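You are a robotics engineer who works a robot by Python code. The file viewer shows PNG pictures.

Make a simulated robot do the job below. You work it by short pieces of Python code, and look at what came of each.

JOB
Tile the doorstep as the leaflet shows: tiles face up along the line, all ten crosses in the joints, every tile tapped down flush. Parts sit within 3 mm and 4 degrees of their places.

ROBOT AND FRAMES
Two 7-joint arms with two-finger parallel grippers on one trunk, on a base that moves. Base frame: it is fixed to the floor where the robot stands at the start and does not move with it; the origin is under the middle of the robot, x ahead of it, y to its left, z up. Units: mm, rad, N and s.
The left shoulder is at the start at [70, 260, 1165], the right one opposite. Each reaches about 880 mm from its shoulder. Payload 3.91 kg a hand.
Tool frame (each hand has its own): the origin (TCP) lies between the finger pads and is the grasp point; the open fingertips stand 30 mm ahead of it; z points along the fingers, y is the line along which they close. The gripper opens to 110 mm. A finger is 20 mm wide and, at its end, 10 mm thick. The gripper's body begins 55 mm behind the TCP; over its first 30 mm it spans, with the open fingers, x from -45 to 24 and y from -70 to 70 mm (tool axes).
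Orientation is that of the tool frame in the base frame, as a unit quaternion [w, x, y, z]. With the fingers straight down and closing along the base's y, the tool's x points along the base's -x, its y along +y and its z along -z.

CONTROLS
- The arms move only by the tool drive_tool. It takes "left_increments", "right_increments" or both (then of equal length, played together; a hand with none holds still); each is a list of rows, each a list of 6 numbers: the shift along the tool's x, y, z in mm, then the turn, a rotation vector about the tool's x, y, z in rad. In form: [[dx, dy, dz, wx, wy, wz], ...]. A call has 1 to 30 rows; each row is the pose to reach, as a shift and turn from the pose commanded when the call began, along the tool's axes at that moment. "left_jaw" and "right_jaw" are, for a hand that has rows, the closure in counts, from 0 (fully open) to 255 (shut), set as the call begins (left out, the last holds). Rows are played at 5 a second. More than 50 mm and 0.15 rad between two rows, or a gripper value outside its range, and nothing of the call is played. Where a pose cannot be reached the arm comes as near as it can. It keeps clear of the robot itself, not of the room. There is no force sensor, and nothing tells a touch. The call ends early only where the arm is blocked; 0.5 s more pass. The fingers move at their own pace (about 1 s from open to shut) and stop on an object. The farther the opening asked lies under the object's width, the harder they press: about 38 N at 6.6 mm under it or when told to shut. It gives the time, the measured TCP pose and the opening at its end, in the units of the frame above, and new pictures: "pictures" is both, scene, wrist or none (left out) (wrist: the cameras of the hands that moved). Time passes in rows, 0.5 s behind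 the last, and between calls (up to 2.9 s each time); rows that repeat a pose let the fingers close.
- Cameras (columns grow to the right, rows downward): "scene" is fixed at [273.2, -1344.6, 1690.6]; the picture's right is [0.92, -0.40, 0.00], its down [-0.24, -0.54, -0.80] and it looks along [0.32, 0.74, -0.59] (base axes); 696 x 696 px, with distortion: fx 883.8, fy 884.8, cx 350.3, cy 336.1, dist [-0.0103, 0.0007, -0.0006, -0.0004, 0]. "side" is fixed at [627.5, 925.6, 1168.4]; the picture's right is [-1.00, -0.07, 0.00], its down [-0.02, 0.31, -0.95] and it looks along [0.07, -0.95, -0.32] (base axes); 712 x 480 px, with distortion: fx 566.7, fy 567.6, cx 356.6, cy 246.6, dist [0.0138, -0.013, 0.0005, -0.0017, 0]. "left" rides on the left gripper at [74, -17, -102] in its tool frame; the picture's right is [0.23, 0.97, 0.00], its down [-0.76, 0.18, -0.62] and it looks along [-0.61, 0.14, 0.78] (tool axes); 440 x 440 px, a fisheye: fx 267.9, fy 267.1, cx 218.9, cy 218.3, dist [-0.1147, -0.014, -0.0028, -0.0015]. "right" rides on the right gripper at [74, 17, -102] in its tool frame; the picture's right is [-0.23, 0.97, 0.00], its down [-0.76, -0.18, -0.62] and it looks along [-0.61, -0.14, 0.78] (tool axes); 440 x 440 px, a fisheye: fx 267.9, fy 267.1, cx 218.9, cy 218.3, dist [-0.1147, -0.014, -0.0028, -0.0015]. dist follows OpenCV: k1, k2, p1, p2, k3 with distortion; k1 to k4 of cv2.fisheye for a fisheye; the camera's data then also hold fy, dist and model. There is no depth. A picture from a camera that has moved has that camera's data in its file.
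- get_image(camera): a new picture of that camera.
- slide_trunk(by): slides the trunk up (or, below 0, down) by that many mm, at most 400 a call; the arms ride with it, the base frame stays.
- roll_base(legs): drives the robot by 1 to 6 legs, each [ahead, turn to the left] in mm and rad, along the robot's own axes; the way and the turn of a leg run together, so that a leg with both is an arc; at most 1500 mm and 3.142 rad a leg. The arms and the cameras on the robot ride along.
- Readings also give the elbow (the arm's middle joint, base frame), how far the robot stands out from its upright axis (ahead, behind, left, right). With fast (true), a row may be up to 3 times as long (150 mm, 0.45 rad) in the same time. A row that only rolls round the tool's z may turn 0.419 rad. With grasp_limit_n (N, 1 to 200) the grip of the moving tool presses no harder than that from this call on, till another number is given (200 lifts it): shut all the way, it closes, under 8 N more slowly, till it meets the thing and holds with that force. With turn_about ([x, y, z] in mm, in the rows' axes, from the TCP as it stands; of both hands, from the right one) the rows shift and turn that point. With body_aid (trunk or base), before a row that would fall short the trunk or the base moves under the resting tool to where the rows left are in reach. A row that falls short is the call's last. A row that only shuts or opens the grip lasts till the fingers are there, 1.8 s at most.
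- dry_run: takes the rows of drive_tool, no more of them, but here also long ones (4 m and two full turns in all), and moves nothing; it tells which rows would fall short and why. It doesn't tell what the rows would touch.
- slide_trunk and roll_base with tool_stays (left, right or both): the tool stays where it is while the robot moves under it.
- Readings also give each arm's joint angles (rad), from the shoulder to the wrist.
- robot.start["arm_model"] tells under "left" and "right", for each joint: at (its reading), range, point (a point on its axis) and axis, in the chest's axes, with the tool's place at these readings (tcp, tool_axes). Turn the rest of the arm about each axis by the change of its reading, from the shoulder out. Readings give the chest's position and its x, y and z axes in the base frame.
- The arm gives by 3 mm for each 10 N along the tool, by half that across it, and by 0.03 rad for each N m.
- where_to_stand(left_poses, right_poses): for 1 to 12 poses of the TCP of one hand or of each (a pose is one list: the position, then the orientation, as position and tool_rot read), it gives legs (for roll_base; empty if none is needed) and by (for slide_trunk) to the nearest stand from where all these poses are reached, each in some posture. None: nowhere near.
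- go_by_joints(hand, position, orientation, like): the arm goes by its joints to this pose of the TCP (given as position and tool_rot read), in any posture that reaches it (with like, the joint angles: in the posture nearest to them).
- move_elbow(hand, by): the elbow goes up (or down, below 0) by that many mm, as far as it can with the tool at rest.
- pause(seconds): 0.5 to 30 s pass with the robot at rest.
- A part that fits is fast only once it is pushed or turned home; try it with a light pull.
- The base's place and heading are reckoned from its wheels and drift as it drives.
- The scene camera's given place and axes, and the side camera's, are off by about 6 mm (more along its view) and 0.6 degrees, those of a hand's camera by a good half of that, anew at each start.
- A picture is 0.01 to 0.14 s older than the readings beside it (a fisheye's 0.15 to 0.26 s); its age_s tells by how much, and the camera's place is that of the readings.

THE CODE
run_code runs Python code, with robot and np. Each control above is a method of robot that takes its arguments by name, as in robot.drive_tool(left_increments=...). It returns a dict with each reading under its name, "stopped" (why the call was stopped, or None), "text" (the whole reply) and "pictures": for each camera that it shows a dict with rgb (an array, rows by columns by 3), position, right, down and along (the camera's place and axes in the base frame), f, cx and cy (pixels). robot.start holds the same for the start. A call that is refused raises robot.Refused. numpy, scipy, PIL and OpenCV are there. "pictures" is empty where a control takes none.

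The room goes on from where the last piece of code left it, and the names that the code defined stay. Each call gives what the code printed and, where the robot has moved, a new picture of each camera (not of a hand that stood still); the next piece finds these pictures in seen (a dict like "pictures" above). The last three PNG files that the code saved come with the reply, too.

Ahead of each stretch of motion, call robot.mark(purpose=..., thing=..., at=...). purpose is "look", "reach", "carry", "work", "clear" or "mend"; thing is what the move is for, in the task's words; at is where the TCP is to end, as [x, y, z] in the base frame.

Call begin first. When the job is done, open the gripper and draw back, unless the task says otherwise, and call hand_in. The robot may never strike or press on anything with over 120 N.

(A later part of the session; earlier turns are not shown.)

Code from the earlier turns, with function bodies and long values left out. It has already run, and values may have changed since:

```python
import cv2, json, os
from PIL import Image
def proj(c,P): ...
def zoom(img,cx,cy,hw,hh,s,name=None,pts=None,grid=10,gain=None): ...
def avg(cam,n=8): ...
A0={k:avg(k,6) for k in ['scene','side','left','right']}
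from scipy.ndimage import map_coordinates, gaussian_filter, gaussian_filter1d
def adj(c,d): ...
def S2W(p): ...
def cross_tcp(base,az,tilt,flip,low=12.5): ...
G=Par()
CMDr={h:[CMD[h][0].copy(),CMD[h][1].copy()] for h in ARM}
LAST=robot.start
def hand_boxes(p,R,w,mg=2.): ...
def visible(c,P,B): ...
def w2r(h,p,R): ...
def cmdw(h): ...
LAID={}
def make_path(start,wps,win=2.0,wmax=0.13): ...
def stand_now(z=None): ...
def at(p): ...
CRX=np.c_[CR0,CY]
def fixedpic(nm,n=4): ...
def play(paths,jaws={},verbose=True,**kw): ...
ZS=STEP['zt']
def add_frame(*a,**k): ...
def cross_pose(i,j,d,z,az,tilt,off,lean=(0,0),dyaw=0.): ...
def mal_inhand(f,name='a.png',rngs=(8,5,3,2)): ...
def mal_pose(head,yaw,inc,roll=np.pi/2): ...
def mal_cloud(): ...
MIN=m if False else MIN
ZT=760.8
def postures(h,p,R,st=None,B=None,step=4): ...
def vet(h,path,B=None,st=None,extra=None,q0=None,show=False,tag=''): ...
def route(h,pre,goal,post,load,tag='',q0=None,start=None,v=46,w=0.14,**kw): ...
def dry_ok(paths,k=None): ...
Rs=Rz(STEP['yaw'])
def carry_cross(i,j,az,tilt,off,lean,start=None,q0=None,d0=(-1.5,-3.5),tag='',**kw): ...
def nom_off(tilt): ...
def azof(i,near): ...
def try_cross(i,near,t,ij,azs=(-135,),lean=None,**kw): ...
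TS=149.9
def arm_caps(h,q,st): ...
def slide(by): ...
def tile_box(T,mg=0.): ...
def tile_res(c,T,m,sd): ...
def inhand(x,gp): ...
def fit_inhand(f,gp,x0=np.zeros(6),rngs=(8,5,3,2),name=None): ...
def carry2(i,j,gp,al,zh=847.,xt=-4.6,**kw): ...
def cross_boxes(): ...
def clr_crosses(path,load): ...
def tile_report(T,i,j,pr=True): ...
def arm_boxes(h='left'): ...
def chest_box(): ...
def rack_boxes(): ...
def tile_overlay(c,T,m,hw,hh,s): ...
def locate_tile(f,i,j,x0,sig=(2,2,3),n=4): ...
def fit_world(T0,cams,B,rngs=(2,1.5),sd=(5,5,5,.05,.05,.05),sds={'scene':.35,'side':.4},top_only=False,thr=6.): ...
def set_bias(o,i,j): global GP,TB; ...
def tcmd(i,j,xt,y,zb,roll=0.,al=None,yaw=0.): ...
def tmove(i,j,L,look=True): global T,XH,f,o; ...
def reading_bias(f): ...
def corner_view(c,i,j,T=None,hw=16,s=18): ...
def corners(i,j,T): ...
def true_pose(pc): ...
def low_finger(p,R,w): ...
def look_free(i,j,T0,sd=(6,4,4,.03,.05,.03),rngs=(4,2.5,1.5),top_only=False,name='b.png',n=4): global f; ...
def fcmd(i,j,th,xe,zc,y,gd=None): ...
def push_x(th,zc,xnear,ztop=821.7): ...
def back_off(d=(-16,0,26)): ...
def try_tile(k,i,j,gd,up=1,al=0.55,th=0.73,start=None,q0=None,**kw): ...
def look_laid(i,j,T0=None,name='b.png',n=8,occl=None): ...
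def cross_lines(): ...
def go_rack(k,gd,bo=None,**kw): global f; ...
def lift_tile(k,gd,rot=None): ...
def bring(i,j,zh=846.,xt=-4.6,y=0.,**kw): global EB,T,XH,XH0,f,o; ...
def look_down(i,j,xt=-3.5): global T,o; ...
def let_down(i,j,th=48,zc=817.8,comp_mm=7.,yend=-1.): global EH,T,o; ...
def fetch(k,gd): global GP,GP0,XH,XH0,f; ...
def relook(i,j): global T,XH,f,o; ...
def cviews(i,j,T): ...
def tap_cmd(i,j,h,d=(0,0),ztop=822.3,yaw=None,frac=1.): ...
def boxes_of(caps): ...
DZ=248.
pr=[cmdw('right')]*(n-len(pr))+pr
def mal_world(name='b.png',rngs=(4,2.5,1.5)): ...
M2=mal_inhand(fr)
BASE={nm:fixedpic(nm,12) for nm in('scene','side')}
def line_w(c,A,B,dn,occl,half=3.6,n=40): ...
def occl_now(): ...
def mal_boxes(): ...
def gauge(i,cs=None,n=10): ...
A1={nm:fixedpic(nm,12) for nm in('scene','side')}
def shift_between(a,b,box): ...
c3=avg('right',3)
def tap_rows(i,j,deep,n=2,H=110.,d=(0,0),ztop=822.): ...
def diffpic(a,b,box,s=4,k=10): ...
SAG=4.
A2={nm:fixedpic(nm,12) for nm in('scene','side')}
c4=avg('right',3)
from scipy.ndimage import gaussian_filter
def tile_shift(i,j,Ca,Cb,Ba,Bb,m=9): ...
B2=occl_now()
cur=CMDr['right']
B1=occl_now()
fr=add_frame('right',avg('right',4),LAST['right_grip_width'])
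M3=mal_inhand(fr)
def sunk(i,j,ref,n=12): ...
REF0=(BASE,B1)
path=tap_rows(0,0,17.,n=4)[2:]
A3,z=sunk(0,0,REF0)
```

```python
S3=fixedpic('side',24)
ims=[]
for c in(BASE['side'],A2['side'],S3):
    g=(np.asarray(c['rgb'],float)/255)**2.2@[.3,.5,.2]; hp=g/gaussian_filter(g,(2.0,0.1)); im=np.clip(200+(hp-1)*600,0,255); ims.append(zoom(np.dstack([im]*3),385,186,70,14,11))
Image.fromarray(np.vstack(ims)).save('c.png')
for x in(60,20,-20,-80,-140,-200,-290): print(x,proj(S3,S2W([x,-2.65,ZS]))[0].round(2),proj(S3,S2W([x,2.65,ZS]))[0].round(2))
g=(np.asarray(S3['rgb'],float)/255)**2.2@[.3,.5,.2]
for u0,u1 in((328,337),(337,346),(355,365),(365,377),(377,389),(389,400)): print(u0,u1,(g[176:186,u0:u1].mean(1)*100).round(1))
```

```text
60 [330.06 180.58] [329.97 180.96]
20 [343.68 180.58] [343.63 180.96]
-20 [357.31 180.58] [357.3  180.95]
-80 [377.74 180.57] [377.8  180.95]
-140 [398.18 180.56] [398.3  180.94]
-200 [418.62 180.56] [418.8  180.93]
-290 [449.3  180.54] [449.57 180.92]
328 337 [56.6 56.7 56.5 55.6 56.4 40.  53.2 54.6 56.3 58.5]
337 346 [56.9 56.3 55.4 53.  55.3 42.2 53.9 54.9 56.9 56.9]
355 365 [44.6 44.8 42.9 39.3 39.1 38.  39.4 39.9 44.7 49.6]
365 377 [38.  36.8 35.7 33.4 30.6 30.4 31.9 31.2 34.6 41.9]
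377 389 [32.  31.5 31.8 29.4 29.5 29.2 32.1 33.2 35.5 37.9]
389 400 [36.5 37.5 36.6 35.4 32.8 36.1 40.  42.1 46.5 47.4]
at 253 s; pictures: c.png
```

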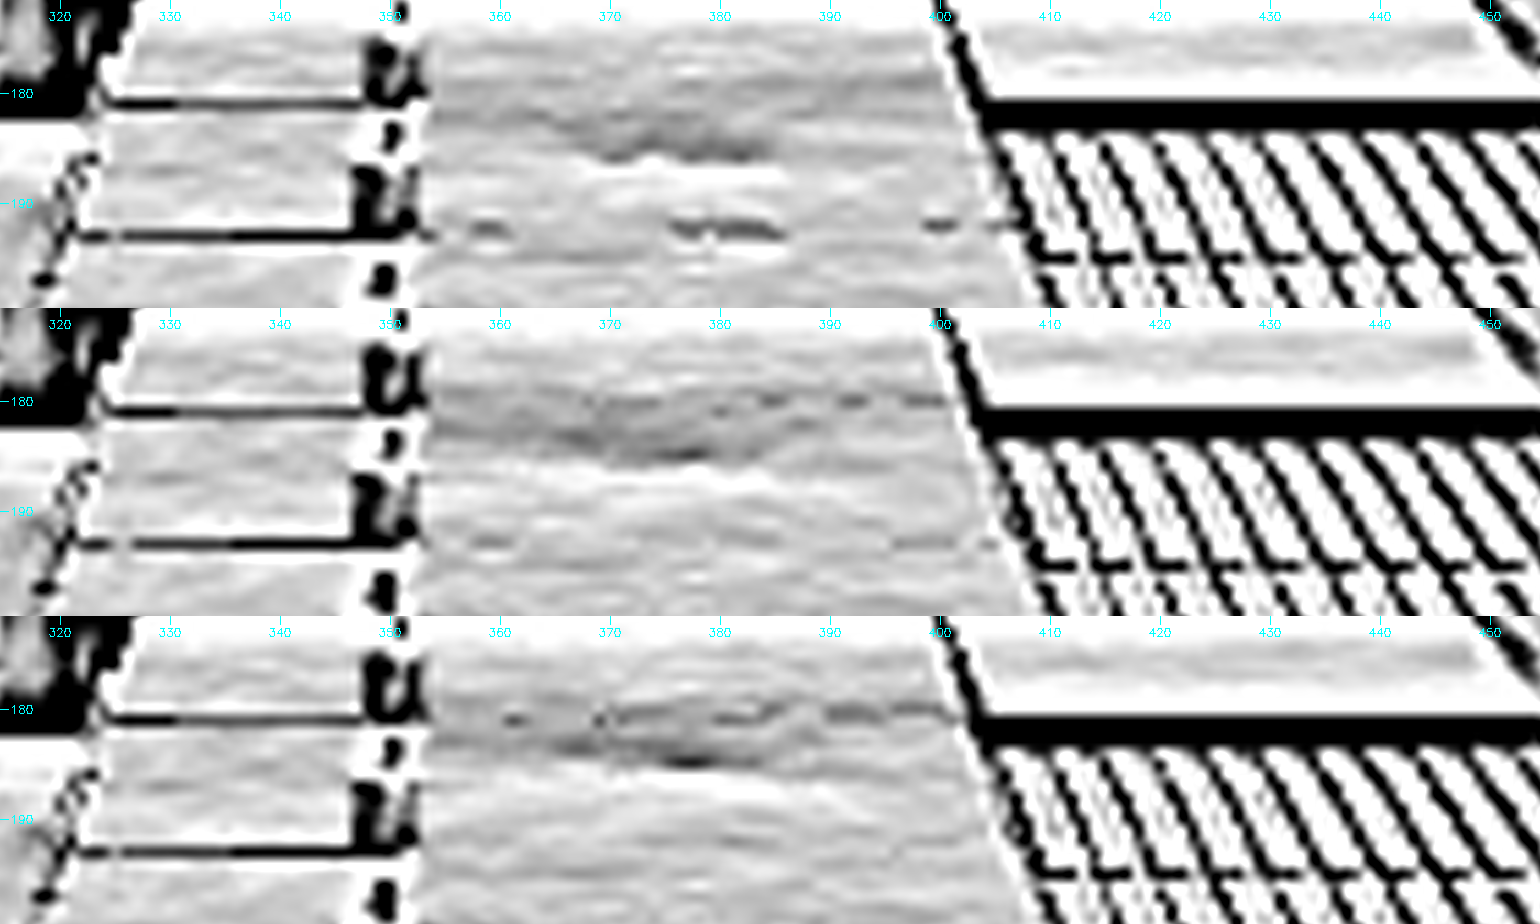

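```python
def jline(c,i=0,v=186,hh=14):
    g=(np.asarray(c['rgb'],float)/255)**2.2@[.3,.5,.2]; hp=g/gaussian_filter(g,(2.0,0.1)); im=np.clip(200+(hp-1)*600,0,255); return zoom(np.dstack([im]*3),385+15*i,v,70+15*i,hh,11 if i==0 else 9)
path=tap_rows(0,0,22.,n=2,H=120.)[1:]; _=vet('right',path,extra=mal_cloud()); dry_ok({'right':path})
robot.mark(purpose='work',thing='tile',at=at(path[1][0])); r=play({'right':path},fast=True)
A4,z=sunk(0,0,REF0,16); g1_=gauge(0,A4)
Image.fromarray(np.vstack([jline(S3),jline(A4['side'])])).save('c.png')
```

```text
right 8 rows: joint margin 0.40@5, chest 164@6, arm-room 89@2, hand-room 12@1, load-room -17@1, miss 0.0 mm 0.000 rad end q [ 1.25  1.04 -1.91  1.81  0.09  1.29 -0.65] max dq 0.30
dry: every row is in reach
right t 255.1 err [ 3.04 -1.43 -0.  ] mrad [-3.33  0.26 -5.9 ] w 22.0 q [1.232, 1.037, -1.881, 1.801, 0.066, 1.292, -0.66] chest z 1170.8
(0, 0) shift px [-0.07  0.61] n 1064 -> sunk 1.12, x -0.08 (y=0); pure sinking would be [-0.02  0.52] per mm; x [ 0.66 -0.26] y [-0.36 -0.5 ]
joint right of (0, 0) scene nan 3.92 (fixed nan) at +nan -0.23 | side 0.64 0.65 (fixed 0.41) at +0.59 +0.31 | far joint nan nan
joint right of (0, 1) scene 3.54 3.77 (fixed 2.99) at +0.27 +0.29 | side -0.00 0.00 (fixed 0.33) at +2.04 +1.17 | far joint nan nan
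joint right of (0, 2) scene 2.64 2.57 (fixed nan) at +0.76 +0.81 | side 0.30 0.32 (fixed 0.52) at -0.42 -0.38 | far joint 1.91 1.74
joint right of (0, 3) scene 1.50 1.48 (fixed 1.83) at +0.59 +0.63 | side 0.77 0.76 (fixed 0.62) at -0.77 -0.77 | far joint 2.25 2.08
at 255 s; pictures: scene, right, side, c.png
```

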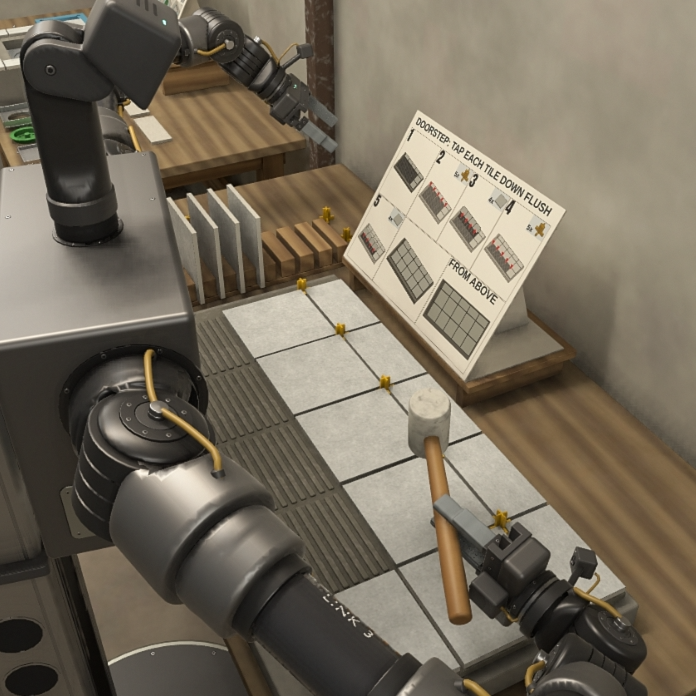

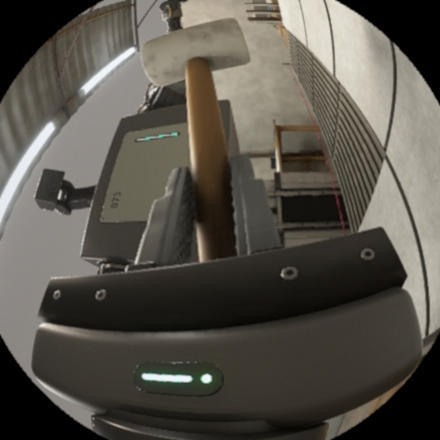

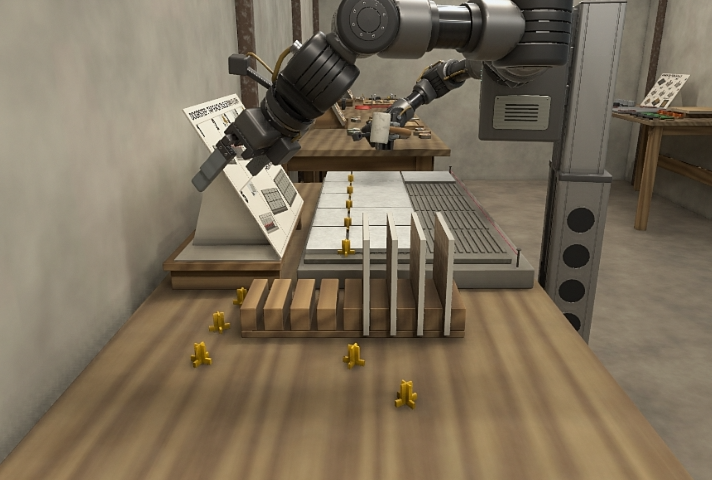

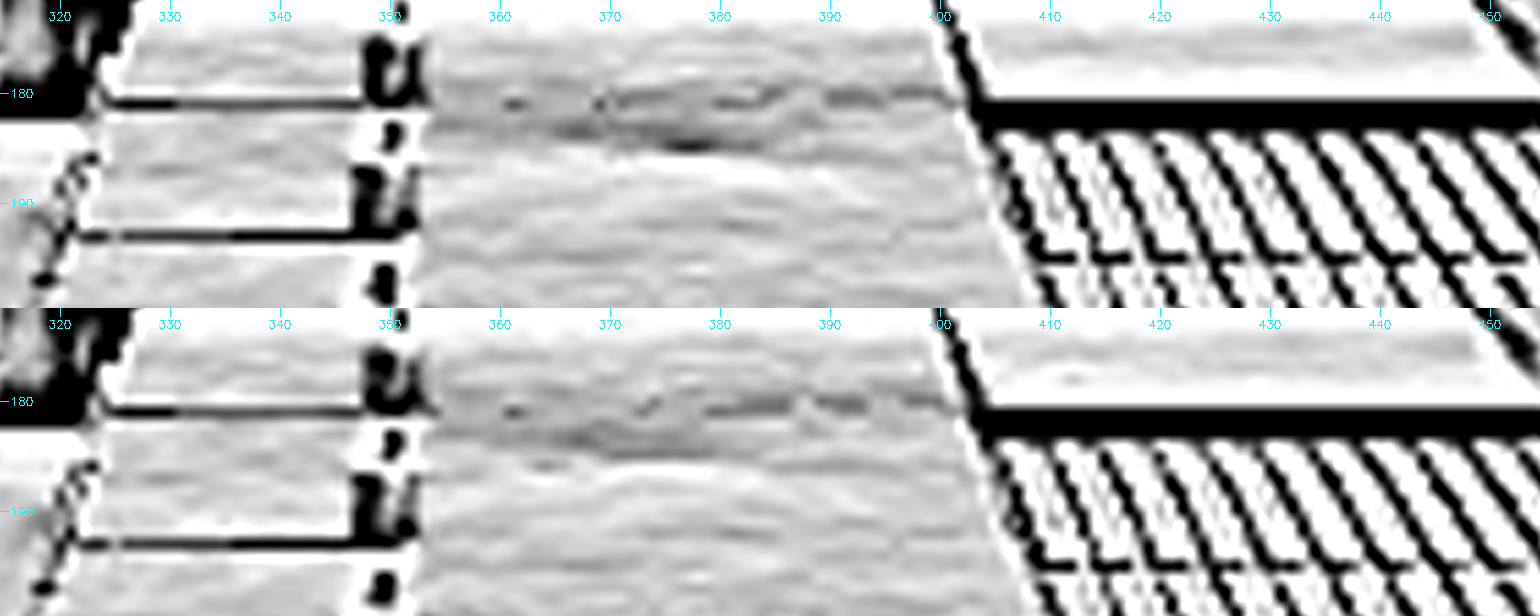

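```python
def tap_tile(i,j,n,deep=21.,H=118.,travel=True,d=(0,0)):
    up_=tap_cmd(i,j,H,d); way=make_path(cmdw('right'),[(*up_,62)],win=1.0) if travel else []
    path=way+tap_rows(i,j,deep,n,H,d)[(1 if travel else 2):]; _=vet('right',path,extra=mal_cloud()); dry_ok({'right':path})
    robot.mark(purpose='work',thing='tile',at=at(path[-2][0])); return play({'right':path},fast=True)
REF1=(A4,occl_now())
r=tap_tile(0,1,3)
A5,z=sunk(0,1,REF1,16); tile_shift(0,1,BASE,A5,B1,occl_now()); g1_=gauge(0,A5)
Image.fromarray(np.vstack([jline(A4['side'],0,200,30),jline(A5['side'],0,200,30)])).save('c.png')
```

```text
right 16 rows: joint margin 0.55@3, chest 142@6, arm-room 43@14, hand-room 13@5, load-room -16@5, miss 0.0 mm 0.000 rad end q [ 1.17  0.77 -1.85  1.97  0.09  0.86 -0.66] max dq 0.23
dry: every row is in reach
right t 258.8 err [-5.74 -1.18 -0.78] mrad [-4.47  6.37  4.71] w 21.9 q [1.178, 0.771, -1.876, 1.979, 0.099, 0.852, -0.668] chest z 1172.2
(0, 1) shift px [0.01 0.7 ] n 1510 -> sunk 1.37, x 0.00 (y=0); pure sinking would be [0.01 0.51] per mm; x [ 0.62 -0.21] y [-0.3  -0.41]
(0, 1) shift px [0.01 0.7 ] n 1510 -> sunk 1.37, x -0.00 (y=0); pure sinking would be [0.01 0.51] per mm; x [ 0.62 -0.21] y [-0.3  -0.41]
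joint right of (0, 0) scene nan nan (fixed nan) at +nan +nan | side 0.05 0.86 (fixed 0.37) at +1.32 +0.13 | far joint nan nan
joint right of (0, 1) scene nan nan (fixed nan) at +nan +nan | side 0.37 0.57 (fixed 0.39) at +0.24 +0.28 | far joint nan 2.57
joint right of (0, 2) scene 3.01 3.21 (fixed 2.31) at +0.48 +0.48 | side 0.02 0.17 (fixed 0.56) at +1.72 +1.07 | far joint nan nan
joint right of (0, 3) scene 1.47 1.47 (fixed nan) at +0.59 +0.63 | side 0.68 0.74 (fixed 0.65) at -0.78 -0.77 | far joint 2.26 2.08
at 259 s; pictures: scene, right, side, c.png
```

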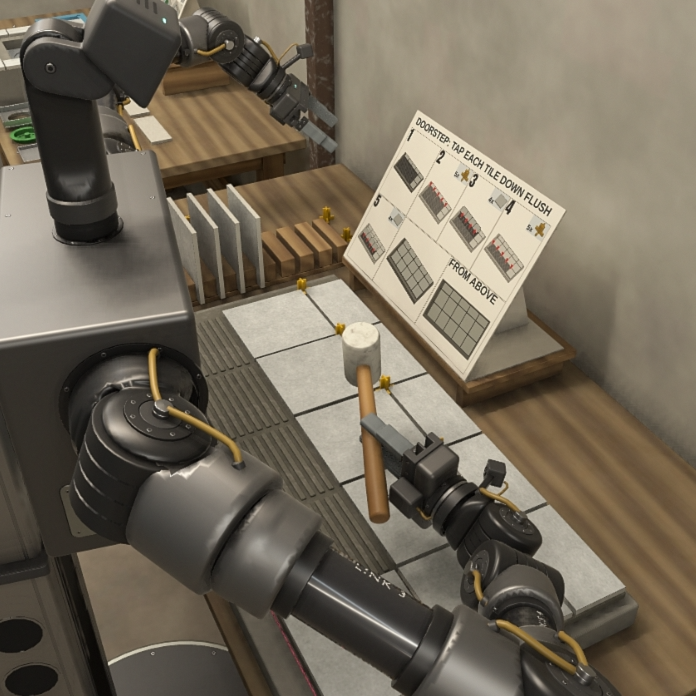

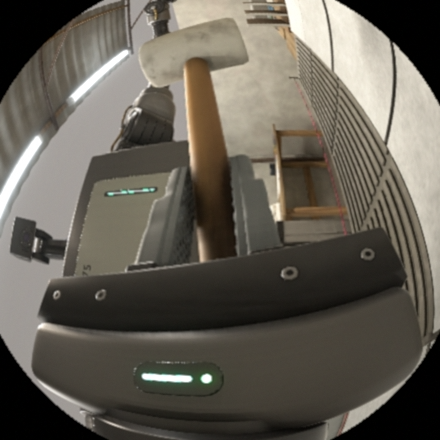

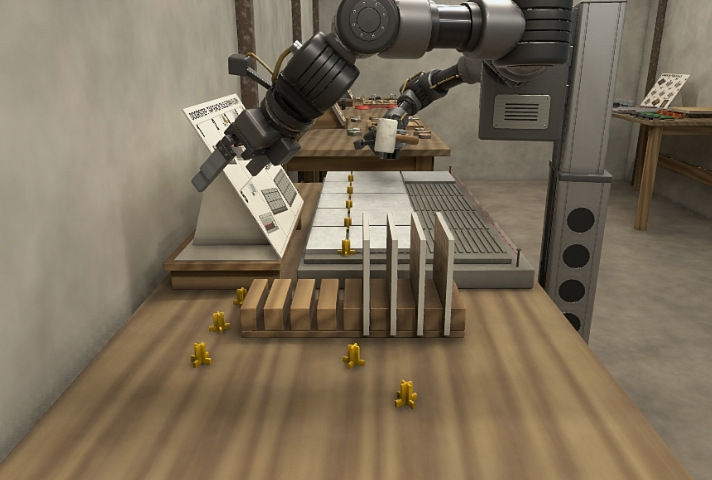

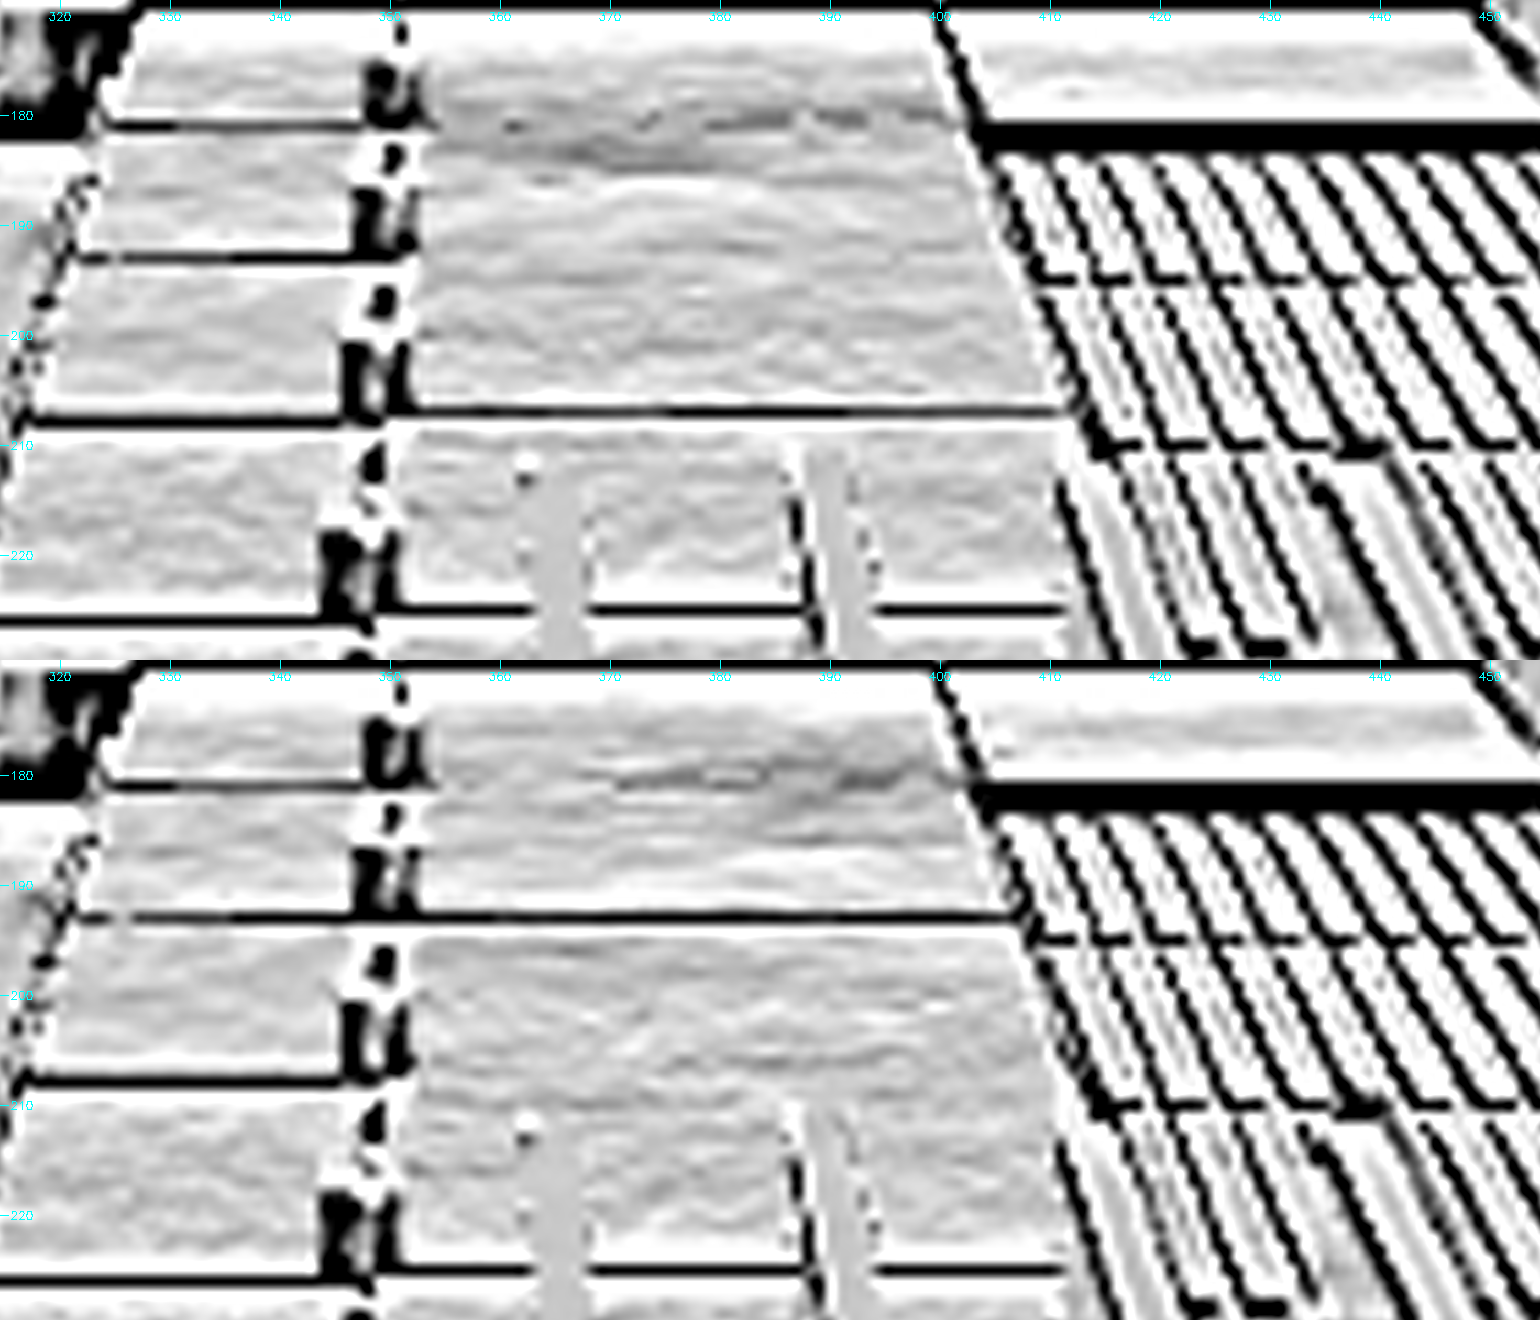

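```python
r=tap_tile(0,1,2,travel=False)
A6,z=sunk(0,1,REF1,16); g1_=gauge(0,A6)
```

```text
right 7 rows: joint margin 0.55@6, chest 142@1, arm-room 43@5, hand-room 13@0, load-room -16@0, miss 0.0 mm 0.000 rad end q [ 1.18  0.76 -1.87  1.96  0.1   0.86 -0.66] max dq 0.23
dry: every row is in reach
right t 260.9 err [-10.04  -3.     3.72] mrad [-6.79  4.91 -2.92] w 21.9 q [1.168, 0.792, -1.852, 2.014, 0.075, 0.831, -0.675] chest z 1171.1
(0, 1) shift px [0.01 0.69] n 1602 -> sunk 1.36, x 0.00 (y=0); pure sinking would be [0.01 0.51] per mm; x [ 0.62 -0.21] y [-0.3  -0.42]
joint right of (0, 0) scene nan nan (fixed nan) at +nan +nan | side 0.02 0.81 (fixed 0.37) at +1.28 +0.22 | far joint nan nan
joint right of (0, 1) scene nan nan (fixed nan) at +nan +nan | side 0.42 0.58 (fixed 0.42) at +0.25 +0.28 | far joint nan 2.58
joint right of (0, 2) scene 3.02 3.21 (fixed 2.30) at +0.48 +0.49 | side 0.02 0.17 (fixed 0.55) at +1.81 +1.12 | far joint nan nan
joint right of (0, 3) scene 1.48 1.48 (fixed nan) at +0.59 +0.63 | side 0.67 0.74 (fixed 0.66) at -0.78 -0.77 | far joint 2.27 2.07
at 261 s; pictures: scene, right, side
```

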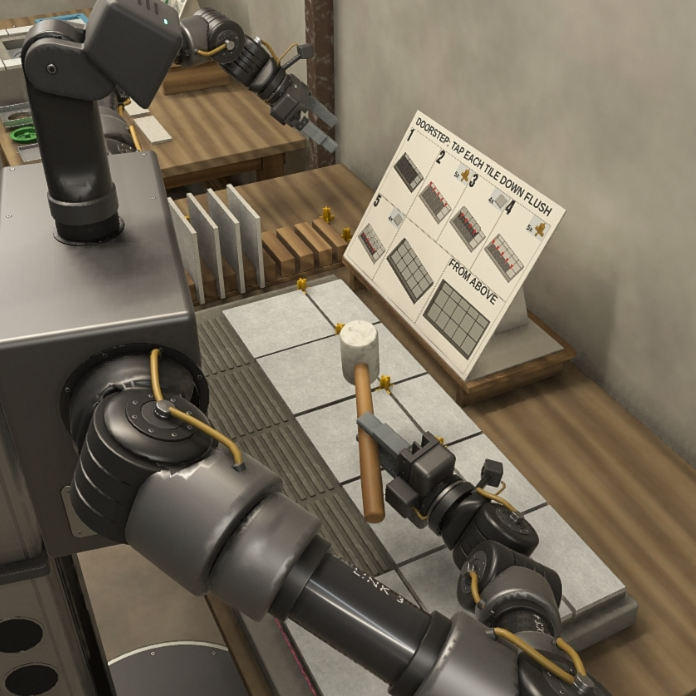

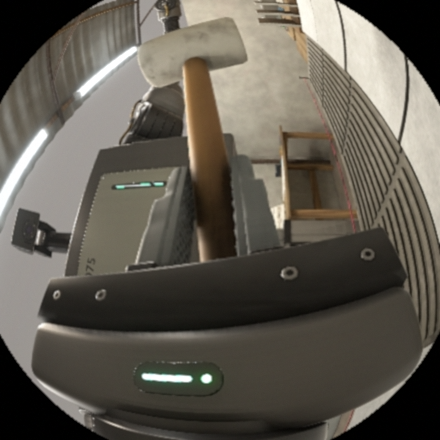

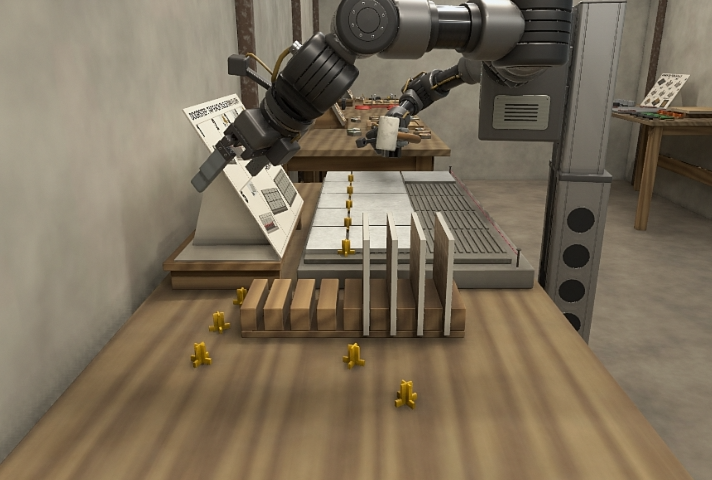

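```python
def bed_tile(i,j,ref,n=3):
    tap_tile(i,j,n); A,z=sunk(i,j,ref,16)
    for k in range(3):
        tap_tile(i,j,1,travel=False); A,z2=sunk(i,j,ref,16)
        if z2-z<0.08: break
        z=z2
    return A
A7=bed_tile(0,2,REF0); g1_=gauge(0,A7)
Image.fromarray(zoom(A7['side']['rgb'],385,215,80,52,9,gain=1)).save('c.png')
```

```text
right 16 rows: joint margin 0.54@0, chest 103@6, arm-room 43@6, hand-room 13@5, load-room -16@5, miss 0.0 mm 0.000 rad end q [ 1.11  0.4  -1.8   1.92  0.1   0.54 -0.65] max dq 0.19
dry: every row is in reach
right t 264.5 err [-3.79  0.08  0.68] mrad [-7.72  2.73  1.3 ] w 21.9 q [1.115, 0.403, -1.822, 1.932, 0.115, 0.525, -0.646] chest z 1170.7
(0, 2) shift px [0.1 1.1] n 1386 -> sunk 2.24, x 0.05 (y=0); pure sinking would be [0.03 0.5 ] per mm; x [ 0.58 -0.18] y [-0.26 -0.36]
right 3 rows: joint margin 0.60@2, chest 103@1, arm-room 43@1, hand-room 13@0, load-room -16@0, miss 0.0 mm 0.000 rad end q [ 1.11  0.4  -1.82  1.92  0.12  0.54 -0.65] max dq 0.19
dry: every row is in reach
right t 265.7 err [-1.27  2.26 -0.82] mrad [-12.74  -0.39   2.33] w 21.9 q [1.119, 0.398, -1.824, 1.915, 0.112, 0.532, -0.644] chest z 1171.2
(0, 2) shift px [0.1  1.09] n 1428 -> sunk 2.21, x 0.07 (y=0); pure sinking would be [0.03 0.5 ] per mm; x [ 0.59 -0.18] y [-0.26 -0.36]
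joint right of (0, 0) scene nan nan (fixed nan) at +nan +nan | side 0.26 0.50 (fixed 0.29) at -0.16 -0.57 | far joint nan nan
joint right of (0, 1) scene nan nan (fixed nan) at +nan +nan | side 0.31 0.91 (fixed 0.45) at +0.31 +0.21 | far joint nan nan
joint right of (0, 2) scene nan nan (fixed nan) at +nan +nan | side 0.26 0.73 (fixed 0.43) at +0.33 +0.41 | far joint nan nan
joint right of (0, 3) scene nan 2.40 (fixed 1.81) at +nan +0.11 | side 0.08 0.24 (fixed 0.63) at -0.88 +0.68 | far joint nan nan
at 266 s; pictures: scene, right, side, c.png
```

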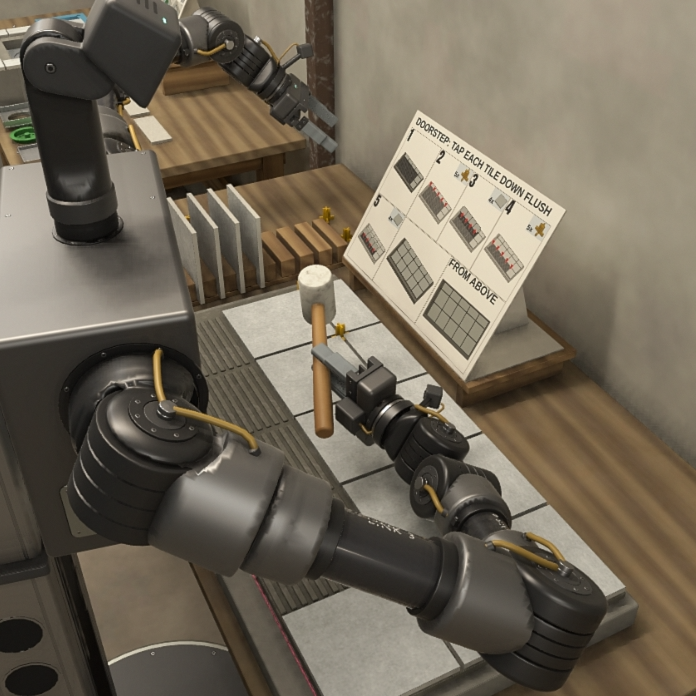

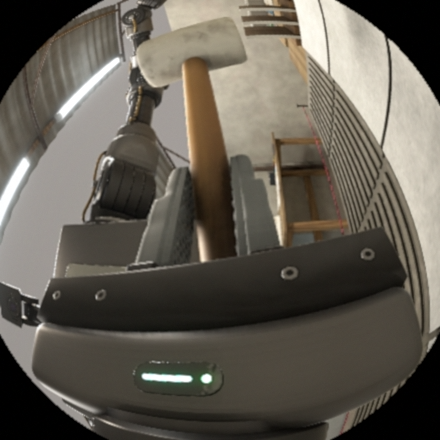

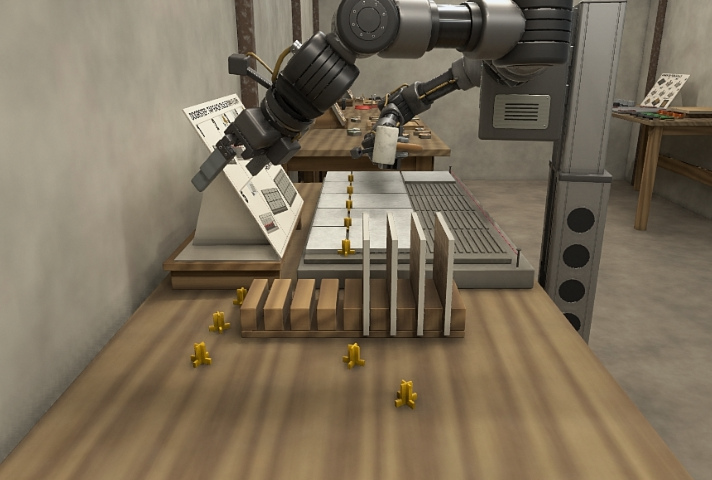

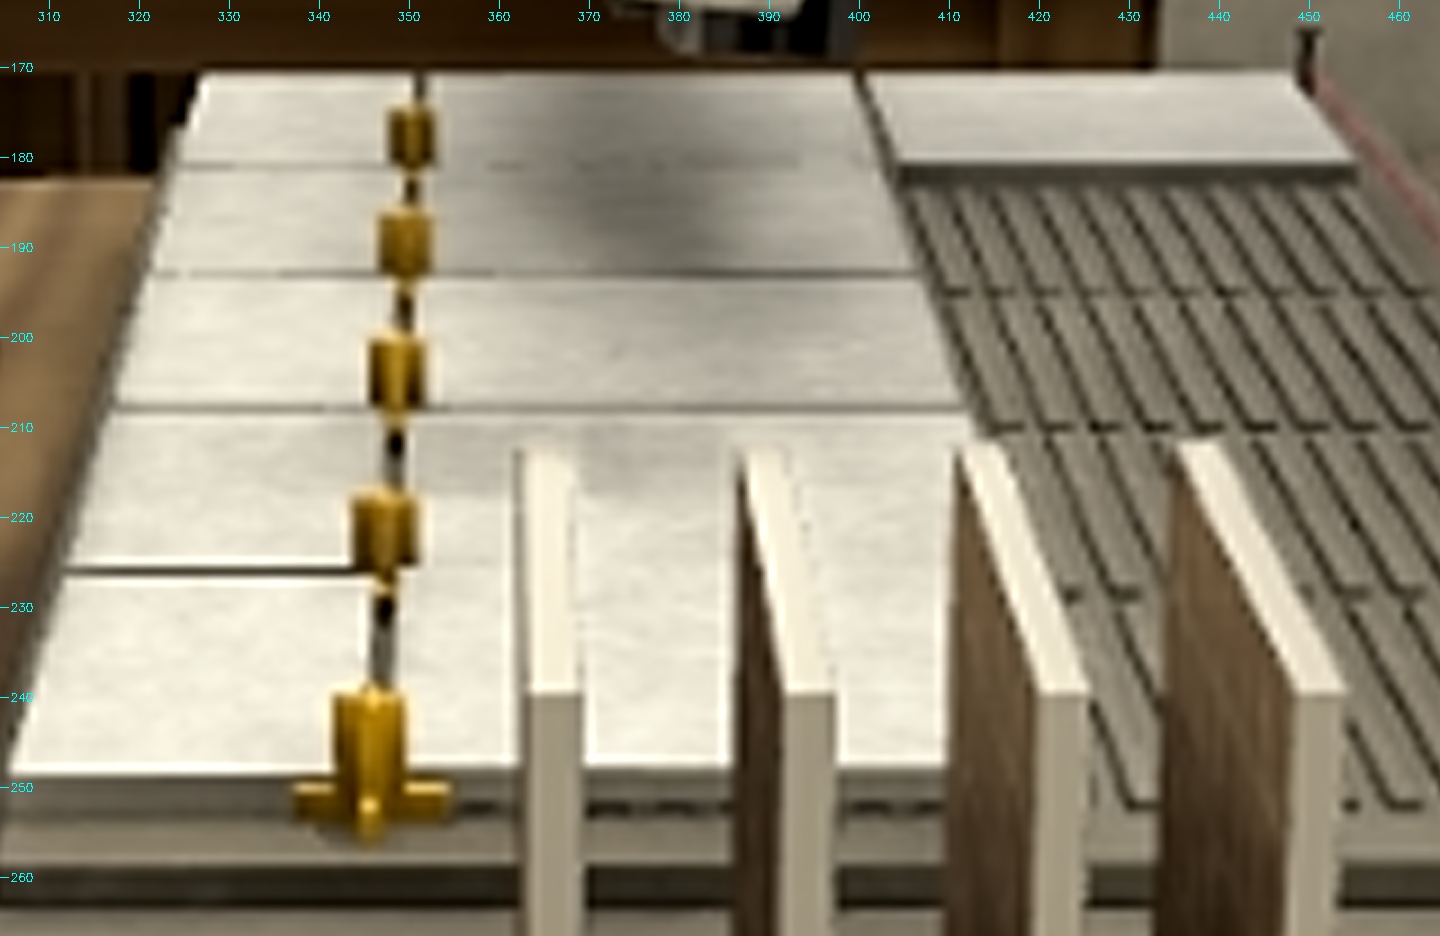

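```python
r=tap_tile(0,3,3); A8,z=sunk(0,3,REF0,16); g1_=gauge(0,A8); T=look_laid(0,3,name=None)
Image.fromarray(zoom(A8['side']['rgb'],385,215,80,52,9,gain=1)).save('c.png')
```

```text
right 16 rows: joint margin 0.38@14, chest 54@4, arm-room 43@6, hand-room 13@5, load-room -16@5, miss 0.0 mm 0.000 rad end q [ 1.06  0.   -1.79  1.66  0.12  0.39 -0.62] max dq 0.22
dry: every row is in reach
right t 269.3 err [-3.73  1.8  -3.26] mrad [-8.21  0.17 -4.78] w 21.9 q [1.052, 0.002, -1.792, 1.67, 0.117, 0.372, -0.627] chest z 1170.4
(0, 3) shift px [0.03 0.7 ] n 967 -> sunk 1.44, x -0.05 (y=0); pure sinking would be [0.04 0.48] per mm; x [ 0.55 -0.15] y [-0.22 -0.3 ]
joint right of (0, 0) scene nan nan (fixed nan) at +nan +nan | side nan nan (fixed 0.24) at +nan +nan | far joint nan nan
joint right of (0, 1) scene nan nan (fixed nan) at +nan +nan | side 0.48 0.35 (fixed 0.35) at +0.20 +0.08 | far joint nan nan
joint right of (0, 2) scene nan nan (fixed nan) at +nan +nan | side 0.67 1.02 (fixed 0.74) at +0.42 +0.17 | far joint nan nan
joint right of (0, 3) scene nan nan (fixed nan) at +nan +nan | side 0.65 0.78 (fixed 0.62) at +0.24 +0.27 | far joint nan nan
rms 0.38 [11, 29]
far top edge x (right,left) [-3.58 -3.85] y -0.66 far bottom z [814.39 813.  ] yaw 1.8 roll -9.3 mrad, tilt -0.1 deg
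at 269 s; pictures: scene, right, side, c.png
```

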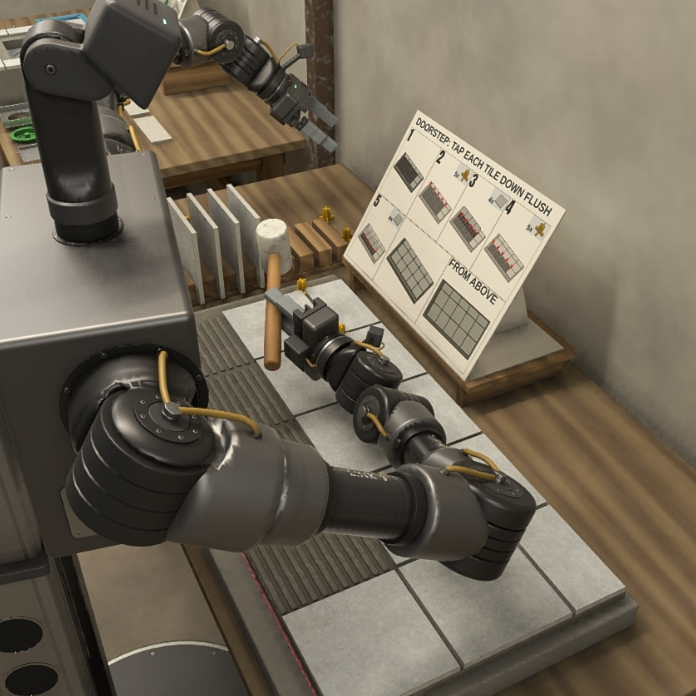

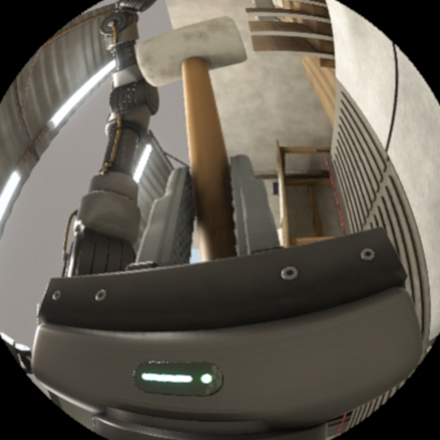

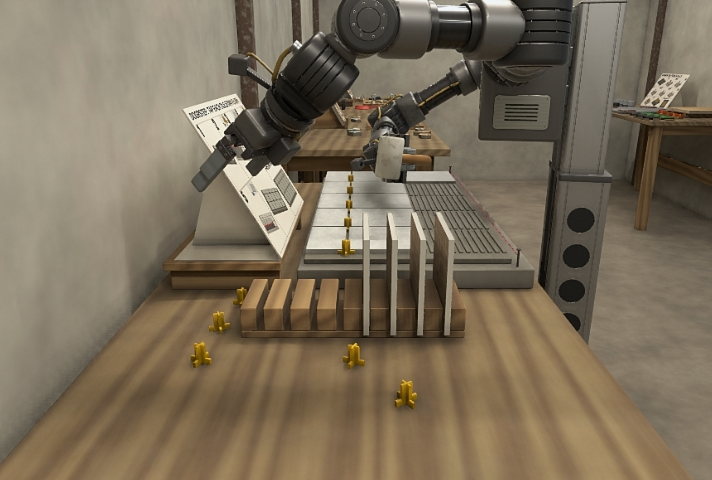

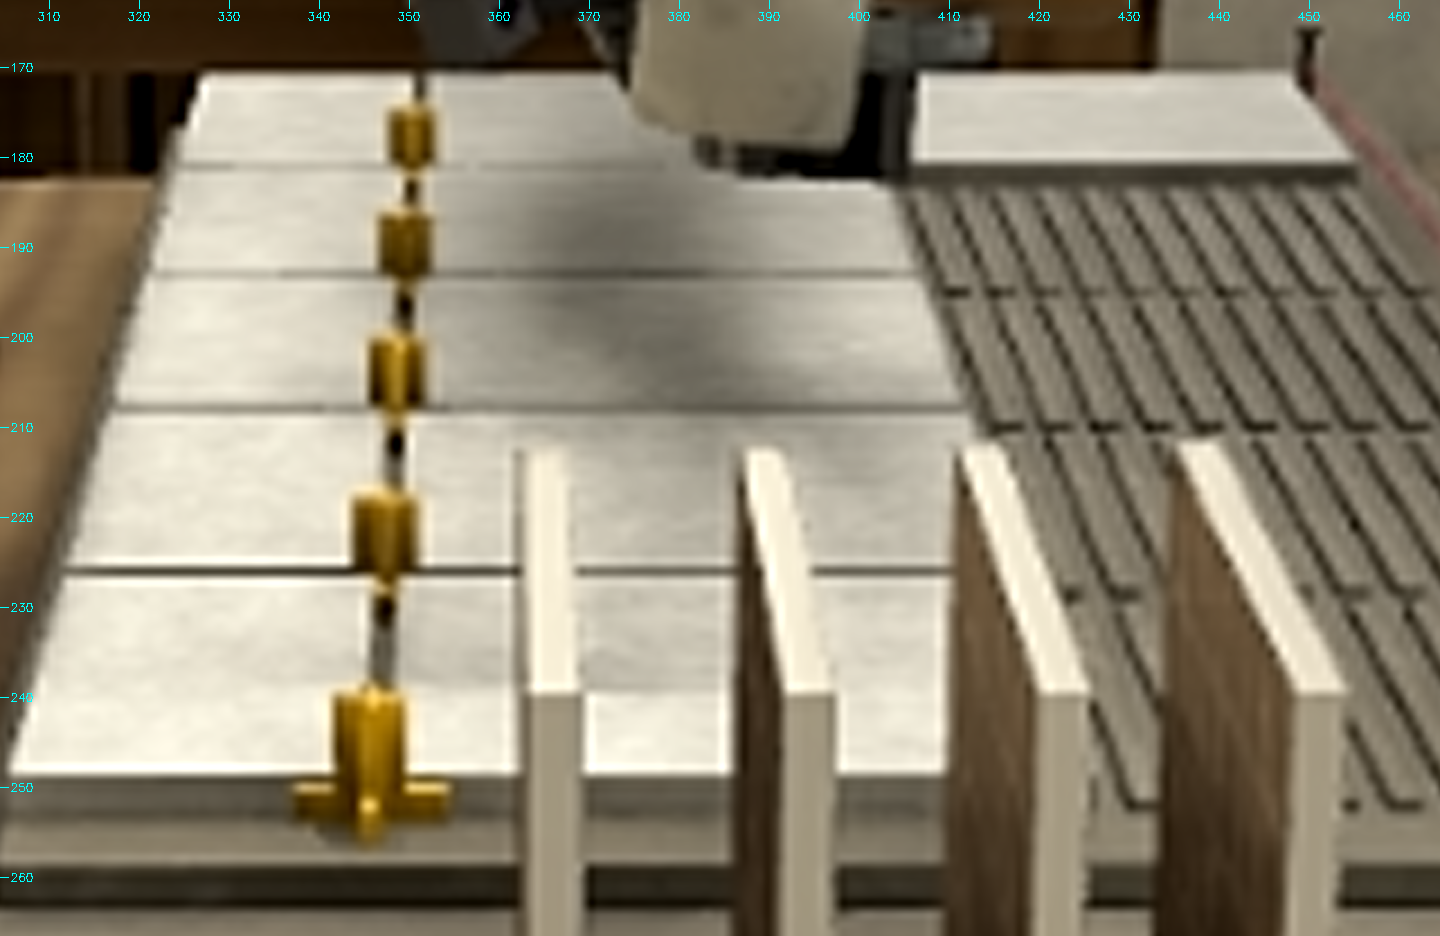

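```python
RPARK=(pr[0][0]-[0,0,DZ],pr[0][1]); QPARK=np.array([0.764,1.827,-2.136,1.688,1.391,1.059,0.105]); print(RPARK[0])
prk,Qr=route('right',[],RPARK,[],mal_cloud(),extraB=cross_lines(),qg=QPARK,ntry=1,v=46,w=0.11)
print(np.array([p+R@MIN['p'] for p,R in prk])[::2].round()); print(Qr[::3].round(2))
pre=[]; RES={}
for t in(24,28): try_cross(6,-20,t,(1,0),lean=(-.13,-.13),d0=(-2.5,2.5),extraB=cross_lines())
```

```text
[  467.28 -1101.71   982.69]
cost 0.50 right 22 rows: joint margin 0.02@21, chest 57@0, arm-room 47@8, hand-room 65@1, load-room 106@0, miss 0.0 mm 0.000 rad end q [ 0.68  1.81 -2.08  1.68  1.45  1.04  0.13] max dq 0.14
[[  640.  -196.   985.]
 [  651.  -270.   995.]
 [  662.  -358.  1007.]
 [  673.  -447.  1018.]
 [  683.  -537.  1022.]
 [  689.  -629.  1015.]
 [  689.  -723.  1002.]
 [  681.  -818.   988.]
 [  666.  -906.   978.]
 [  641.  -989.   973.]
 [  611. -1059.   974.]]
[[ 1.06  0.03 -1.78  1.68  0.12  0.41 -0.62]
 [ 1.06  0.31 -1.77  1.82  0.15  0.62 -0.56]
 [ 1.05  0.64 -1.74  1.93  0.2   0.82 -0.49]
 [ 0.99  0.97 -1.71  1.98  0.28  1.   -0.41]
 [ 0.86  1.3  -1.69  1.97  0.45  1.12 -0.32]
 [ 0.71  1.56 -1.72  1.9   0.79  1.17 -0.17]
 [ 0.64  1.73 -1.9   1.78  1.21  1.12  0.02]
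 [ 0.68  1.81 -2.08  1.68  1.45  1.04  0.13]]
cross 6 az -20 t24 reach cost 0.06 left 8 rows: joint margin 0.19@5, chest 178@7, arm-room 111@7, hand-room 66@7, load-room 24@7, miss 0.0 mm 0.000 rad end q [ 1.1   1.14 -0.95  0.56 -1.24  0.08 -2.47] max dq 0.18
   hand clear at grip 34
   az -135 cost 0.81 left 28 rows: joint margin 0.01@16, chest 56@27, arm-room 57@12, hand-room 37@11, load-room -2@0, miss 0.0 mm 0.000 rad end q [ 1.26 -0.09 -1.44  1.89 -1.36 -0.32 -1.91] max dq 0.13
cross 6 az -20 t28 reach cost 0.04 left 8 rows: joint margin 0.27@5, chest 182@7, arm-room 104@7, hand-room 61@7, load-room 24@7, miss 0.0 mm 0.000 rad end q [ 0.98  1.2  -0.87  0.68 -1.17  0.13 -2.41] max dq 0.14
   hand clear at grip 29
   az -135 cost 0.75 left 27 rows: joint margin 0.01@20, chest 55@26, arm-room 60@13, hand-room 33@0, load-room -3@0, miss 0.0 mm 0.000 rad end q [ 1.15 -0.06 -1.33  1.89 -1.41 -0.33 -2.  ] max dq 0.18
at 269 s; pictures: none, as the robot has not moved
```

```python
P=np.array([S2W([-x,155.2*j+y,818]) for j in range(4) for x,y in((155,0),(160,77),(305,5),(305,150))]); csn=adj(A0['scene'],G.v['scene'])
for hd,yw in(((600,-1040,985),25),((580,-1060,985),20),((620,-1000,985),30),((560,-1020,985),20)):
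    g=mal_pose(hd,np.radians(yw),0.0,-np.pi/2); pth=make_path(cmdw('right'),[(*tap_cmd(0,0,118),46),(*g,46)]); Q,o_=vet('right',pth,extra=mal_cloud())
    for z in(1170,1420):
        dz=np.array([0,0,z-1170.]); Bx=boxes_of(arm_caps('right',Q[-1],stand_now(z)))+hand_boxes(g[0]+dz,g[1],22,5.)+[(np.array(hd)+dz,g[1]@MIN['F'],np.array([50,33,33.]))]; print('  ',z,''.join(map(str,visible(csn,P,Bx)*1)),arm_caps('right',Q[-1],stand_now(z))[1][1].round())
tl=np.radians(28); ph,Rh=cross_pose(1,0,(-2.5,2.5),ZS+9,-135,tl,nom_off(tl),(-.13,-.13)); postures('left',ph,Rh,step=5)
pg,Rg=cross_tcp([*CRX[6,:2],ZT],azof(6,-20),tl,1,11.5); path,Q=carry_cross(1,0,-135,tl,nom_off(tl),(-.13,-.13),start=(pg,Rg),q0=RES[6,-20,28][1][-1],d0=(-2.5,2.5),extraB=cross_lines()); print(np.c_[Q,[p for p,R in path]][::2].round(2))
```

```text
right 20 rows: joint margin 0.28@19, chest 58@0, arm-room 57@0, hand-room 65@0, load-room 106@0, miss 0.0 mm 0.000 rad end q [ 1.57  1.92 -2.28  1.58  0.51  1.55 -0.2 ] max dq 0.19
   1170 1110110011001100 [  175. -1139.  1151.]
   1420 1111111111101100 [  175. -1139.  1401.]
right 21 rows: joint margin 0.29@19, chest 58@0, arm-room 57@0, hand-room 65@0, load-room 106@0, miss 0.0 mm 0.000 rad end q [ 1.56  2.01 -2.27  1.6   0.5   1.53 -0.21] max dq 0.16
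   1170 1110110011001100 [  147. -1125.  1153.]
   1420 1111111111101100 [  147. -1125.  1403.]
right 20 rows: joint margin 0.37@19, chest 58@0, arm-room 57@0, hand-room 65@0, load-room 106@0, miss 0.0 mm 0.000 rad end q [ 1.45  1.84 -2.2   1.65  0.46  1.5  -0.27] max dq 0.14
   1170 1110110011001100 [  205. -1151.  1162.]
   1420 1111111111101100 [  205. -1151.  1412.]
right 20 rows: joint margin 0.37@19, chest 58@0, arm-room 57@0, hand-room 65@0, load-room 106@0, miss 0.0 mm 0.000 rad end q [ 1.38  2.07 -2.19  1.77  0.36  1.46 -0.43] max dq 0.16
   1170 1110110011001100 [  128. -1115.  1183.]
   1420 1111111111111110 [  128. -1115.  1433.]
[ 1.12 -0.07 -1.28  1.88 -1.46 -0.35 -2.01] elbow [ 726. -375. 1015.] mg 0.01 chest 52 room 120
[ 1.37 -0.04 -1.59  1.92 -1.09 -0.23 -1.93] elbow [ 754. -368. 1096.] mg 0.36 chest 65 room 134
[ 1.62 -0.08 -1.9   1.95 -0.73 -0.15 -1.83] elbow [ 758. -384. 1180.] mg 0.32 chest 64 room 166
[ 1.84 -0.2  -2.17  1.96 -0.36 -0.11 -1.72] elbow [ 736. -419. 1253.] mg 0.21 chest 49 room 166
[ 2.04 -0.36 -2.42  1.97  0.   -0.09 -1.61] elbow [ 693. -468. 1306.] mg 0.04 chest 27 room 166
cost 0.76 left 27 rows: joint margin 0.01@16, chest 59@26, arm-room 67@12, hand-room 33@0, load-room -3@0, miss 0.0 mm 0.000 rad end q [ 1.22 -0.05 -1.41  1.9  -1.31 -0.3  -1.98] max dq 0.14
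[[   0.95    1.16   -0.89    0.61   -1.12    0.16   -2.44  887.79  140.79  808.18]
 [   0.97    1.24   -0.85    0.76   -1.21    0.15   -2.41  882.35  131.5   852.85]
 [   0.88    1.35   -0.77    1.03   -1.33    0.31   -2.4   842.99   80.19  890.78]
 [   0.77    1.41   -0.72    1.29   -1.37    0.49   -2.33  800.81    6.08  901.79]
 [   0.79    1.33   -0.71    1.46   -1.45    0.53   -2.29  787.28  -81.16  907.27]
 [   0.99    1.23   -0.92    1.61   -1.45    0.56   -2.22  780.78 -169.13  911.68]
 [   1.14    1.07   -1.06    1.73   -1.45    0.53   -2.15  774.1  -257.98  917.13]
 [   1.23    0.87   -1.13    1.82   -1.46    0.46   -2.08  761.78 -346.41  922.13]
 [   1.27    0.65   -1.18    1.89   -1.46    0.35   -2.02  739.78 -433.17  922.16]
 [   1.3     0.44   -1.23    1.93   -1.45    0.21   -1.97  708.56 -516.15  916.77]
 [   1.3     0.22   -1.28    1.95   -1.42    0.04   -1.92  669.1  -596.21  911.52]
 [   1.3     0.01   -1.33    1.95   -1.38   -0.16   -1.89  621.61 -671.96  910.35]
 [   1.26   -0.06   -1.39    1.92   -1.33   -0.27   -1.93  601.2  -700.23  889.51]
 [   1.22   -0.05   -1.41    1.9    -1.31   -0.3    -1.98  601.2  -700.23  871.51]]
at 269 s; pictures: none, as the robot has not moved
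```

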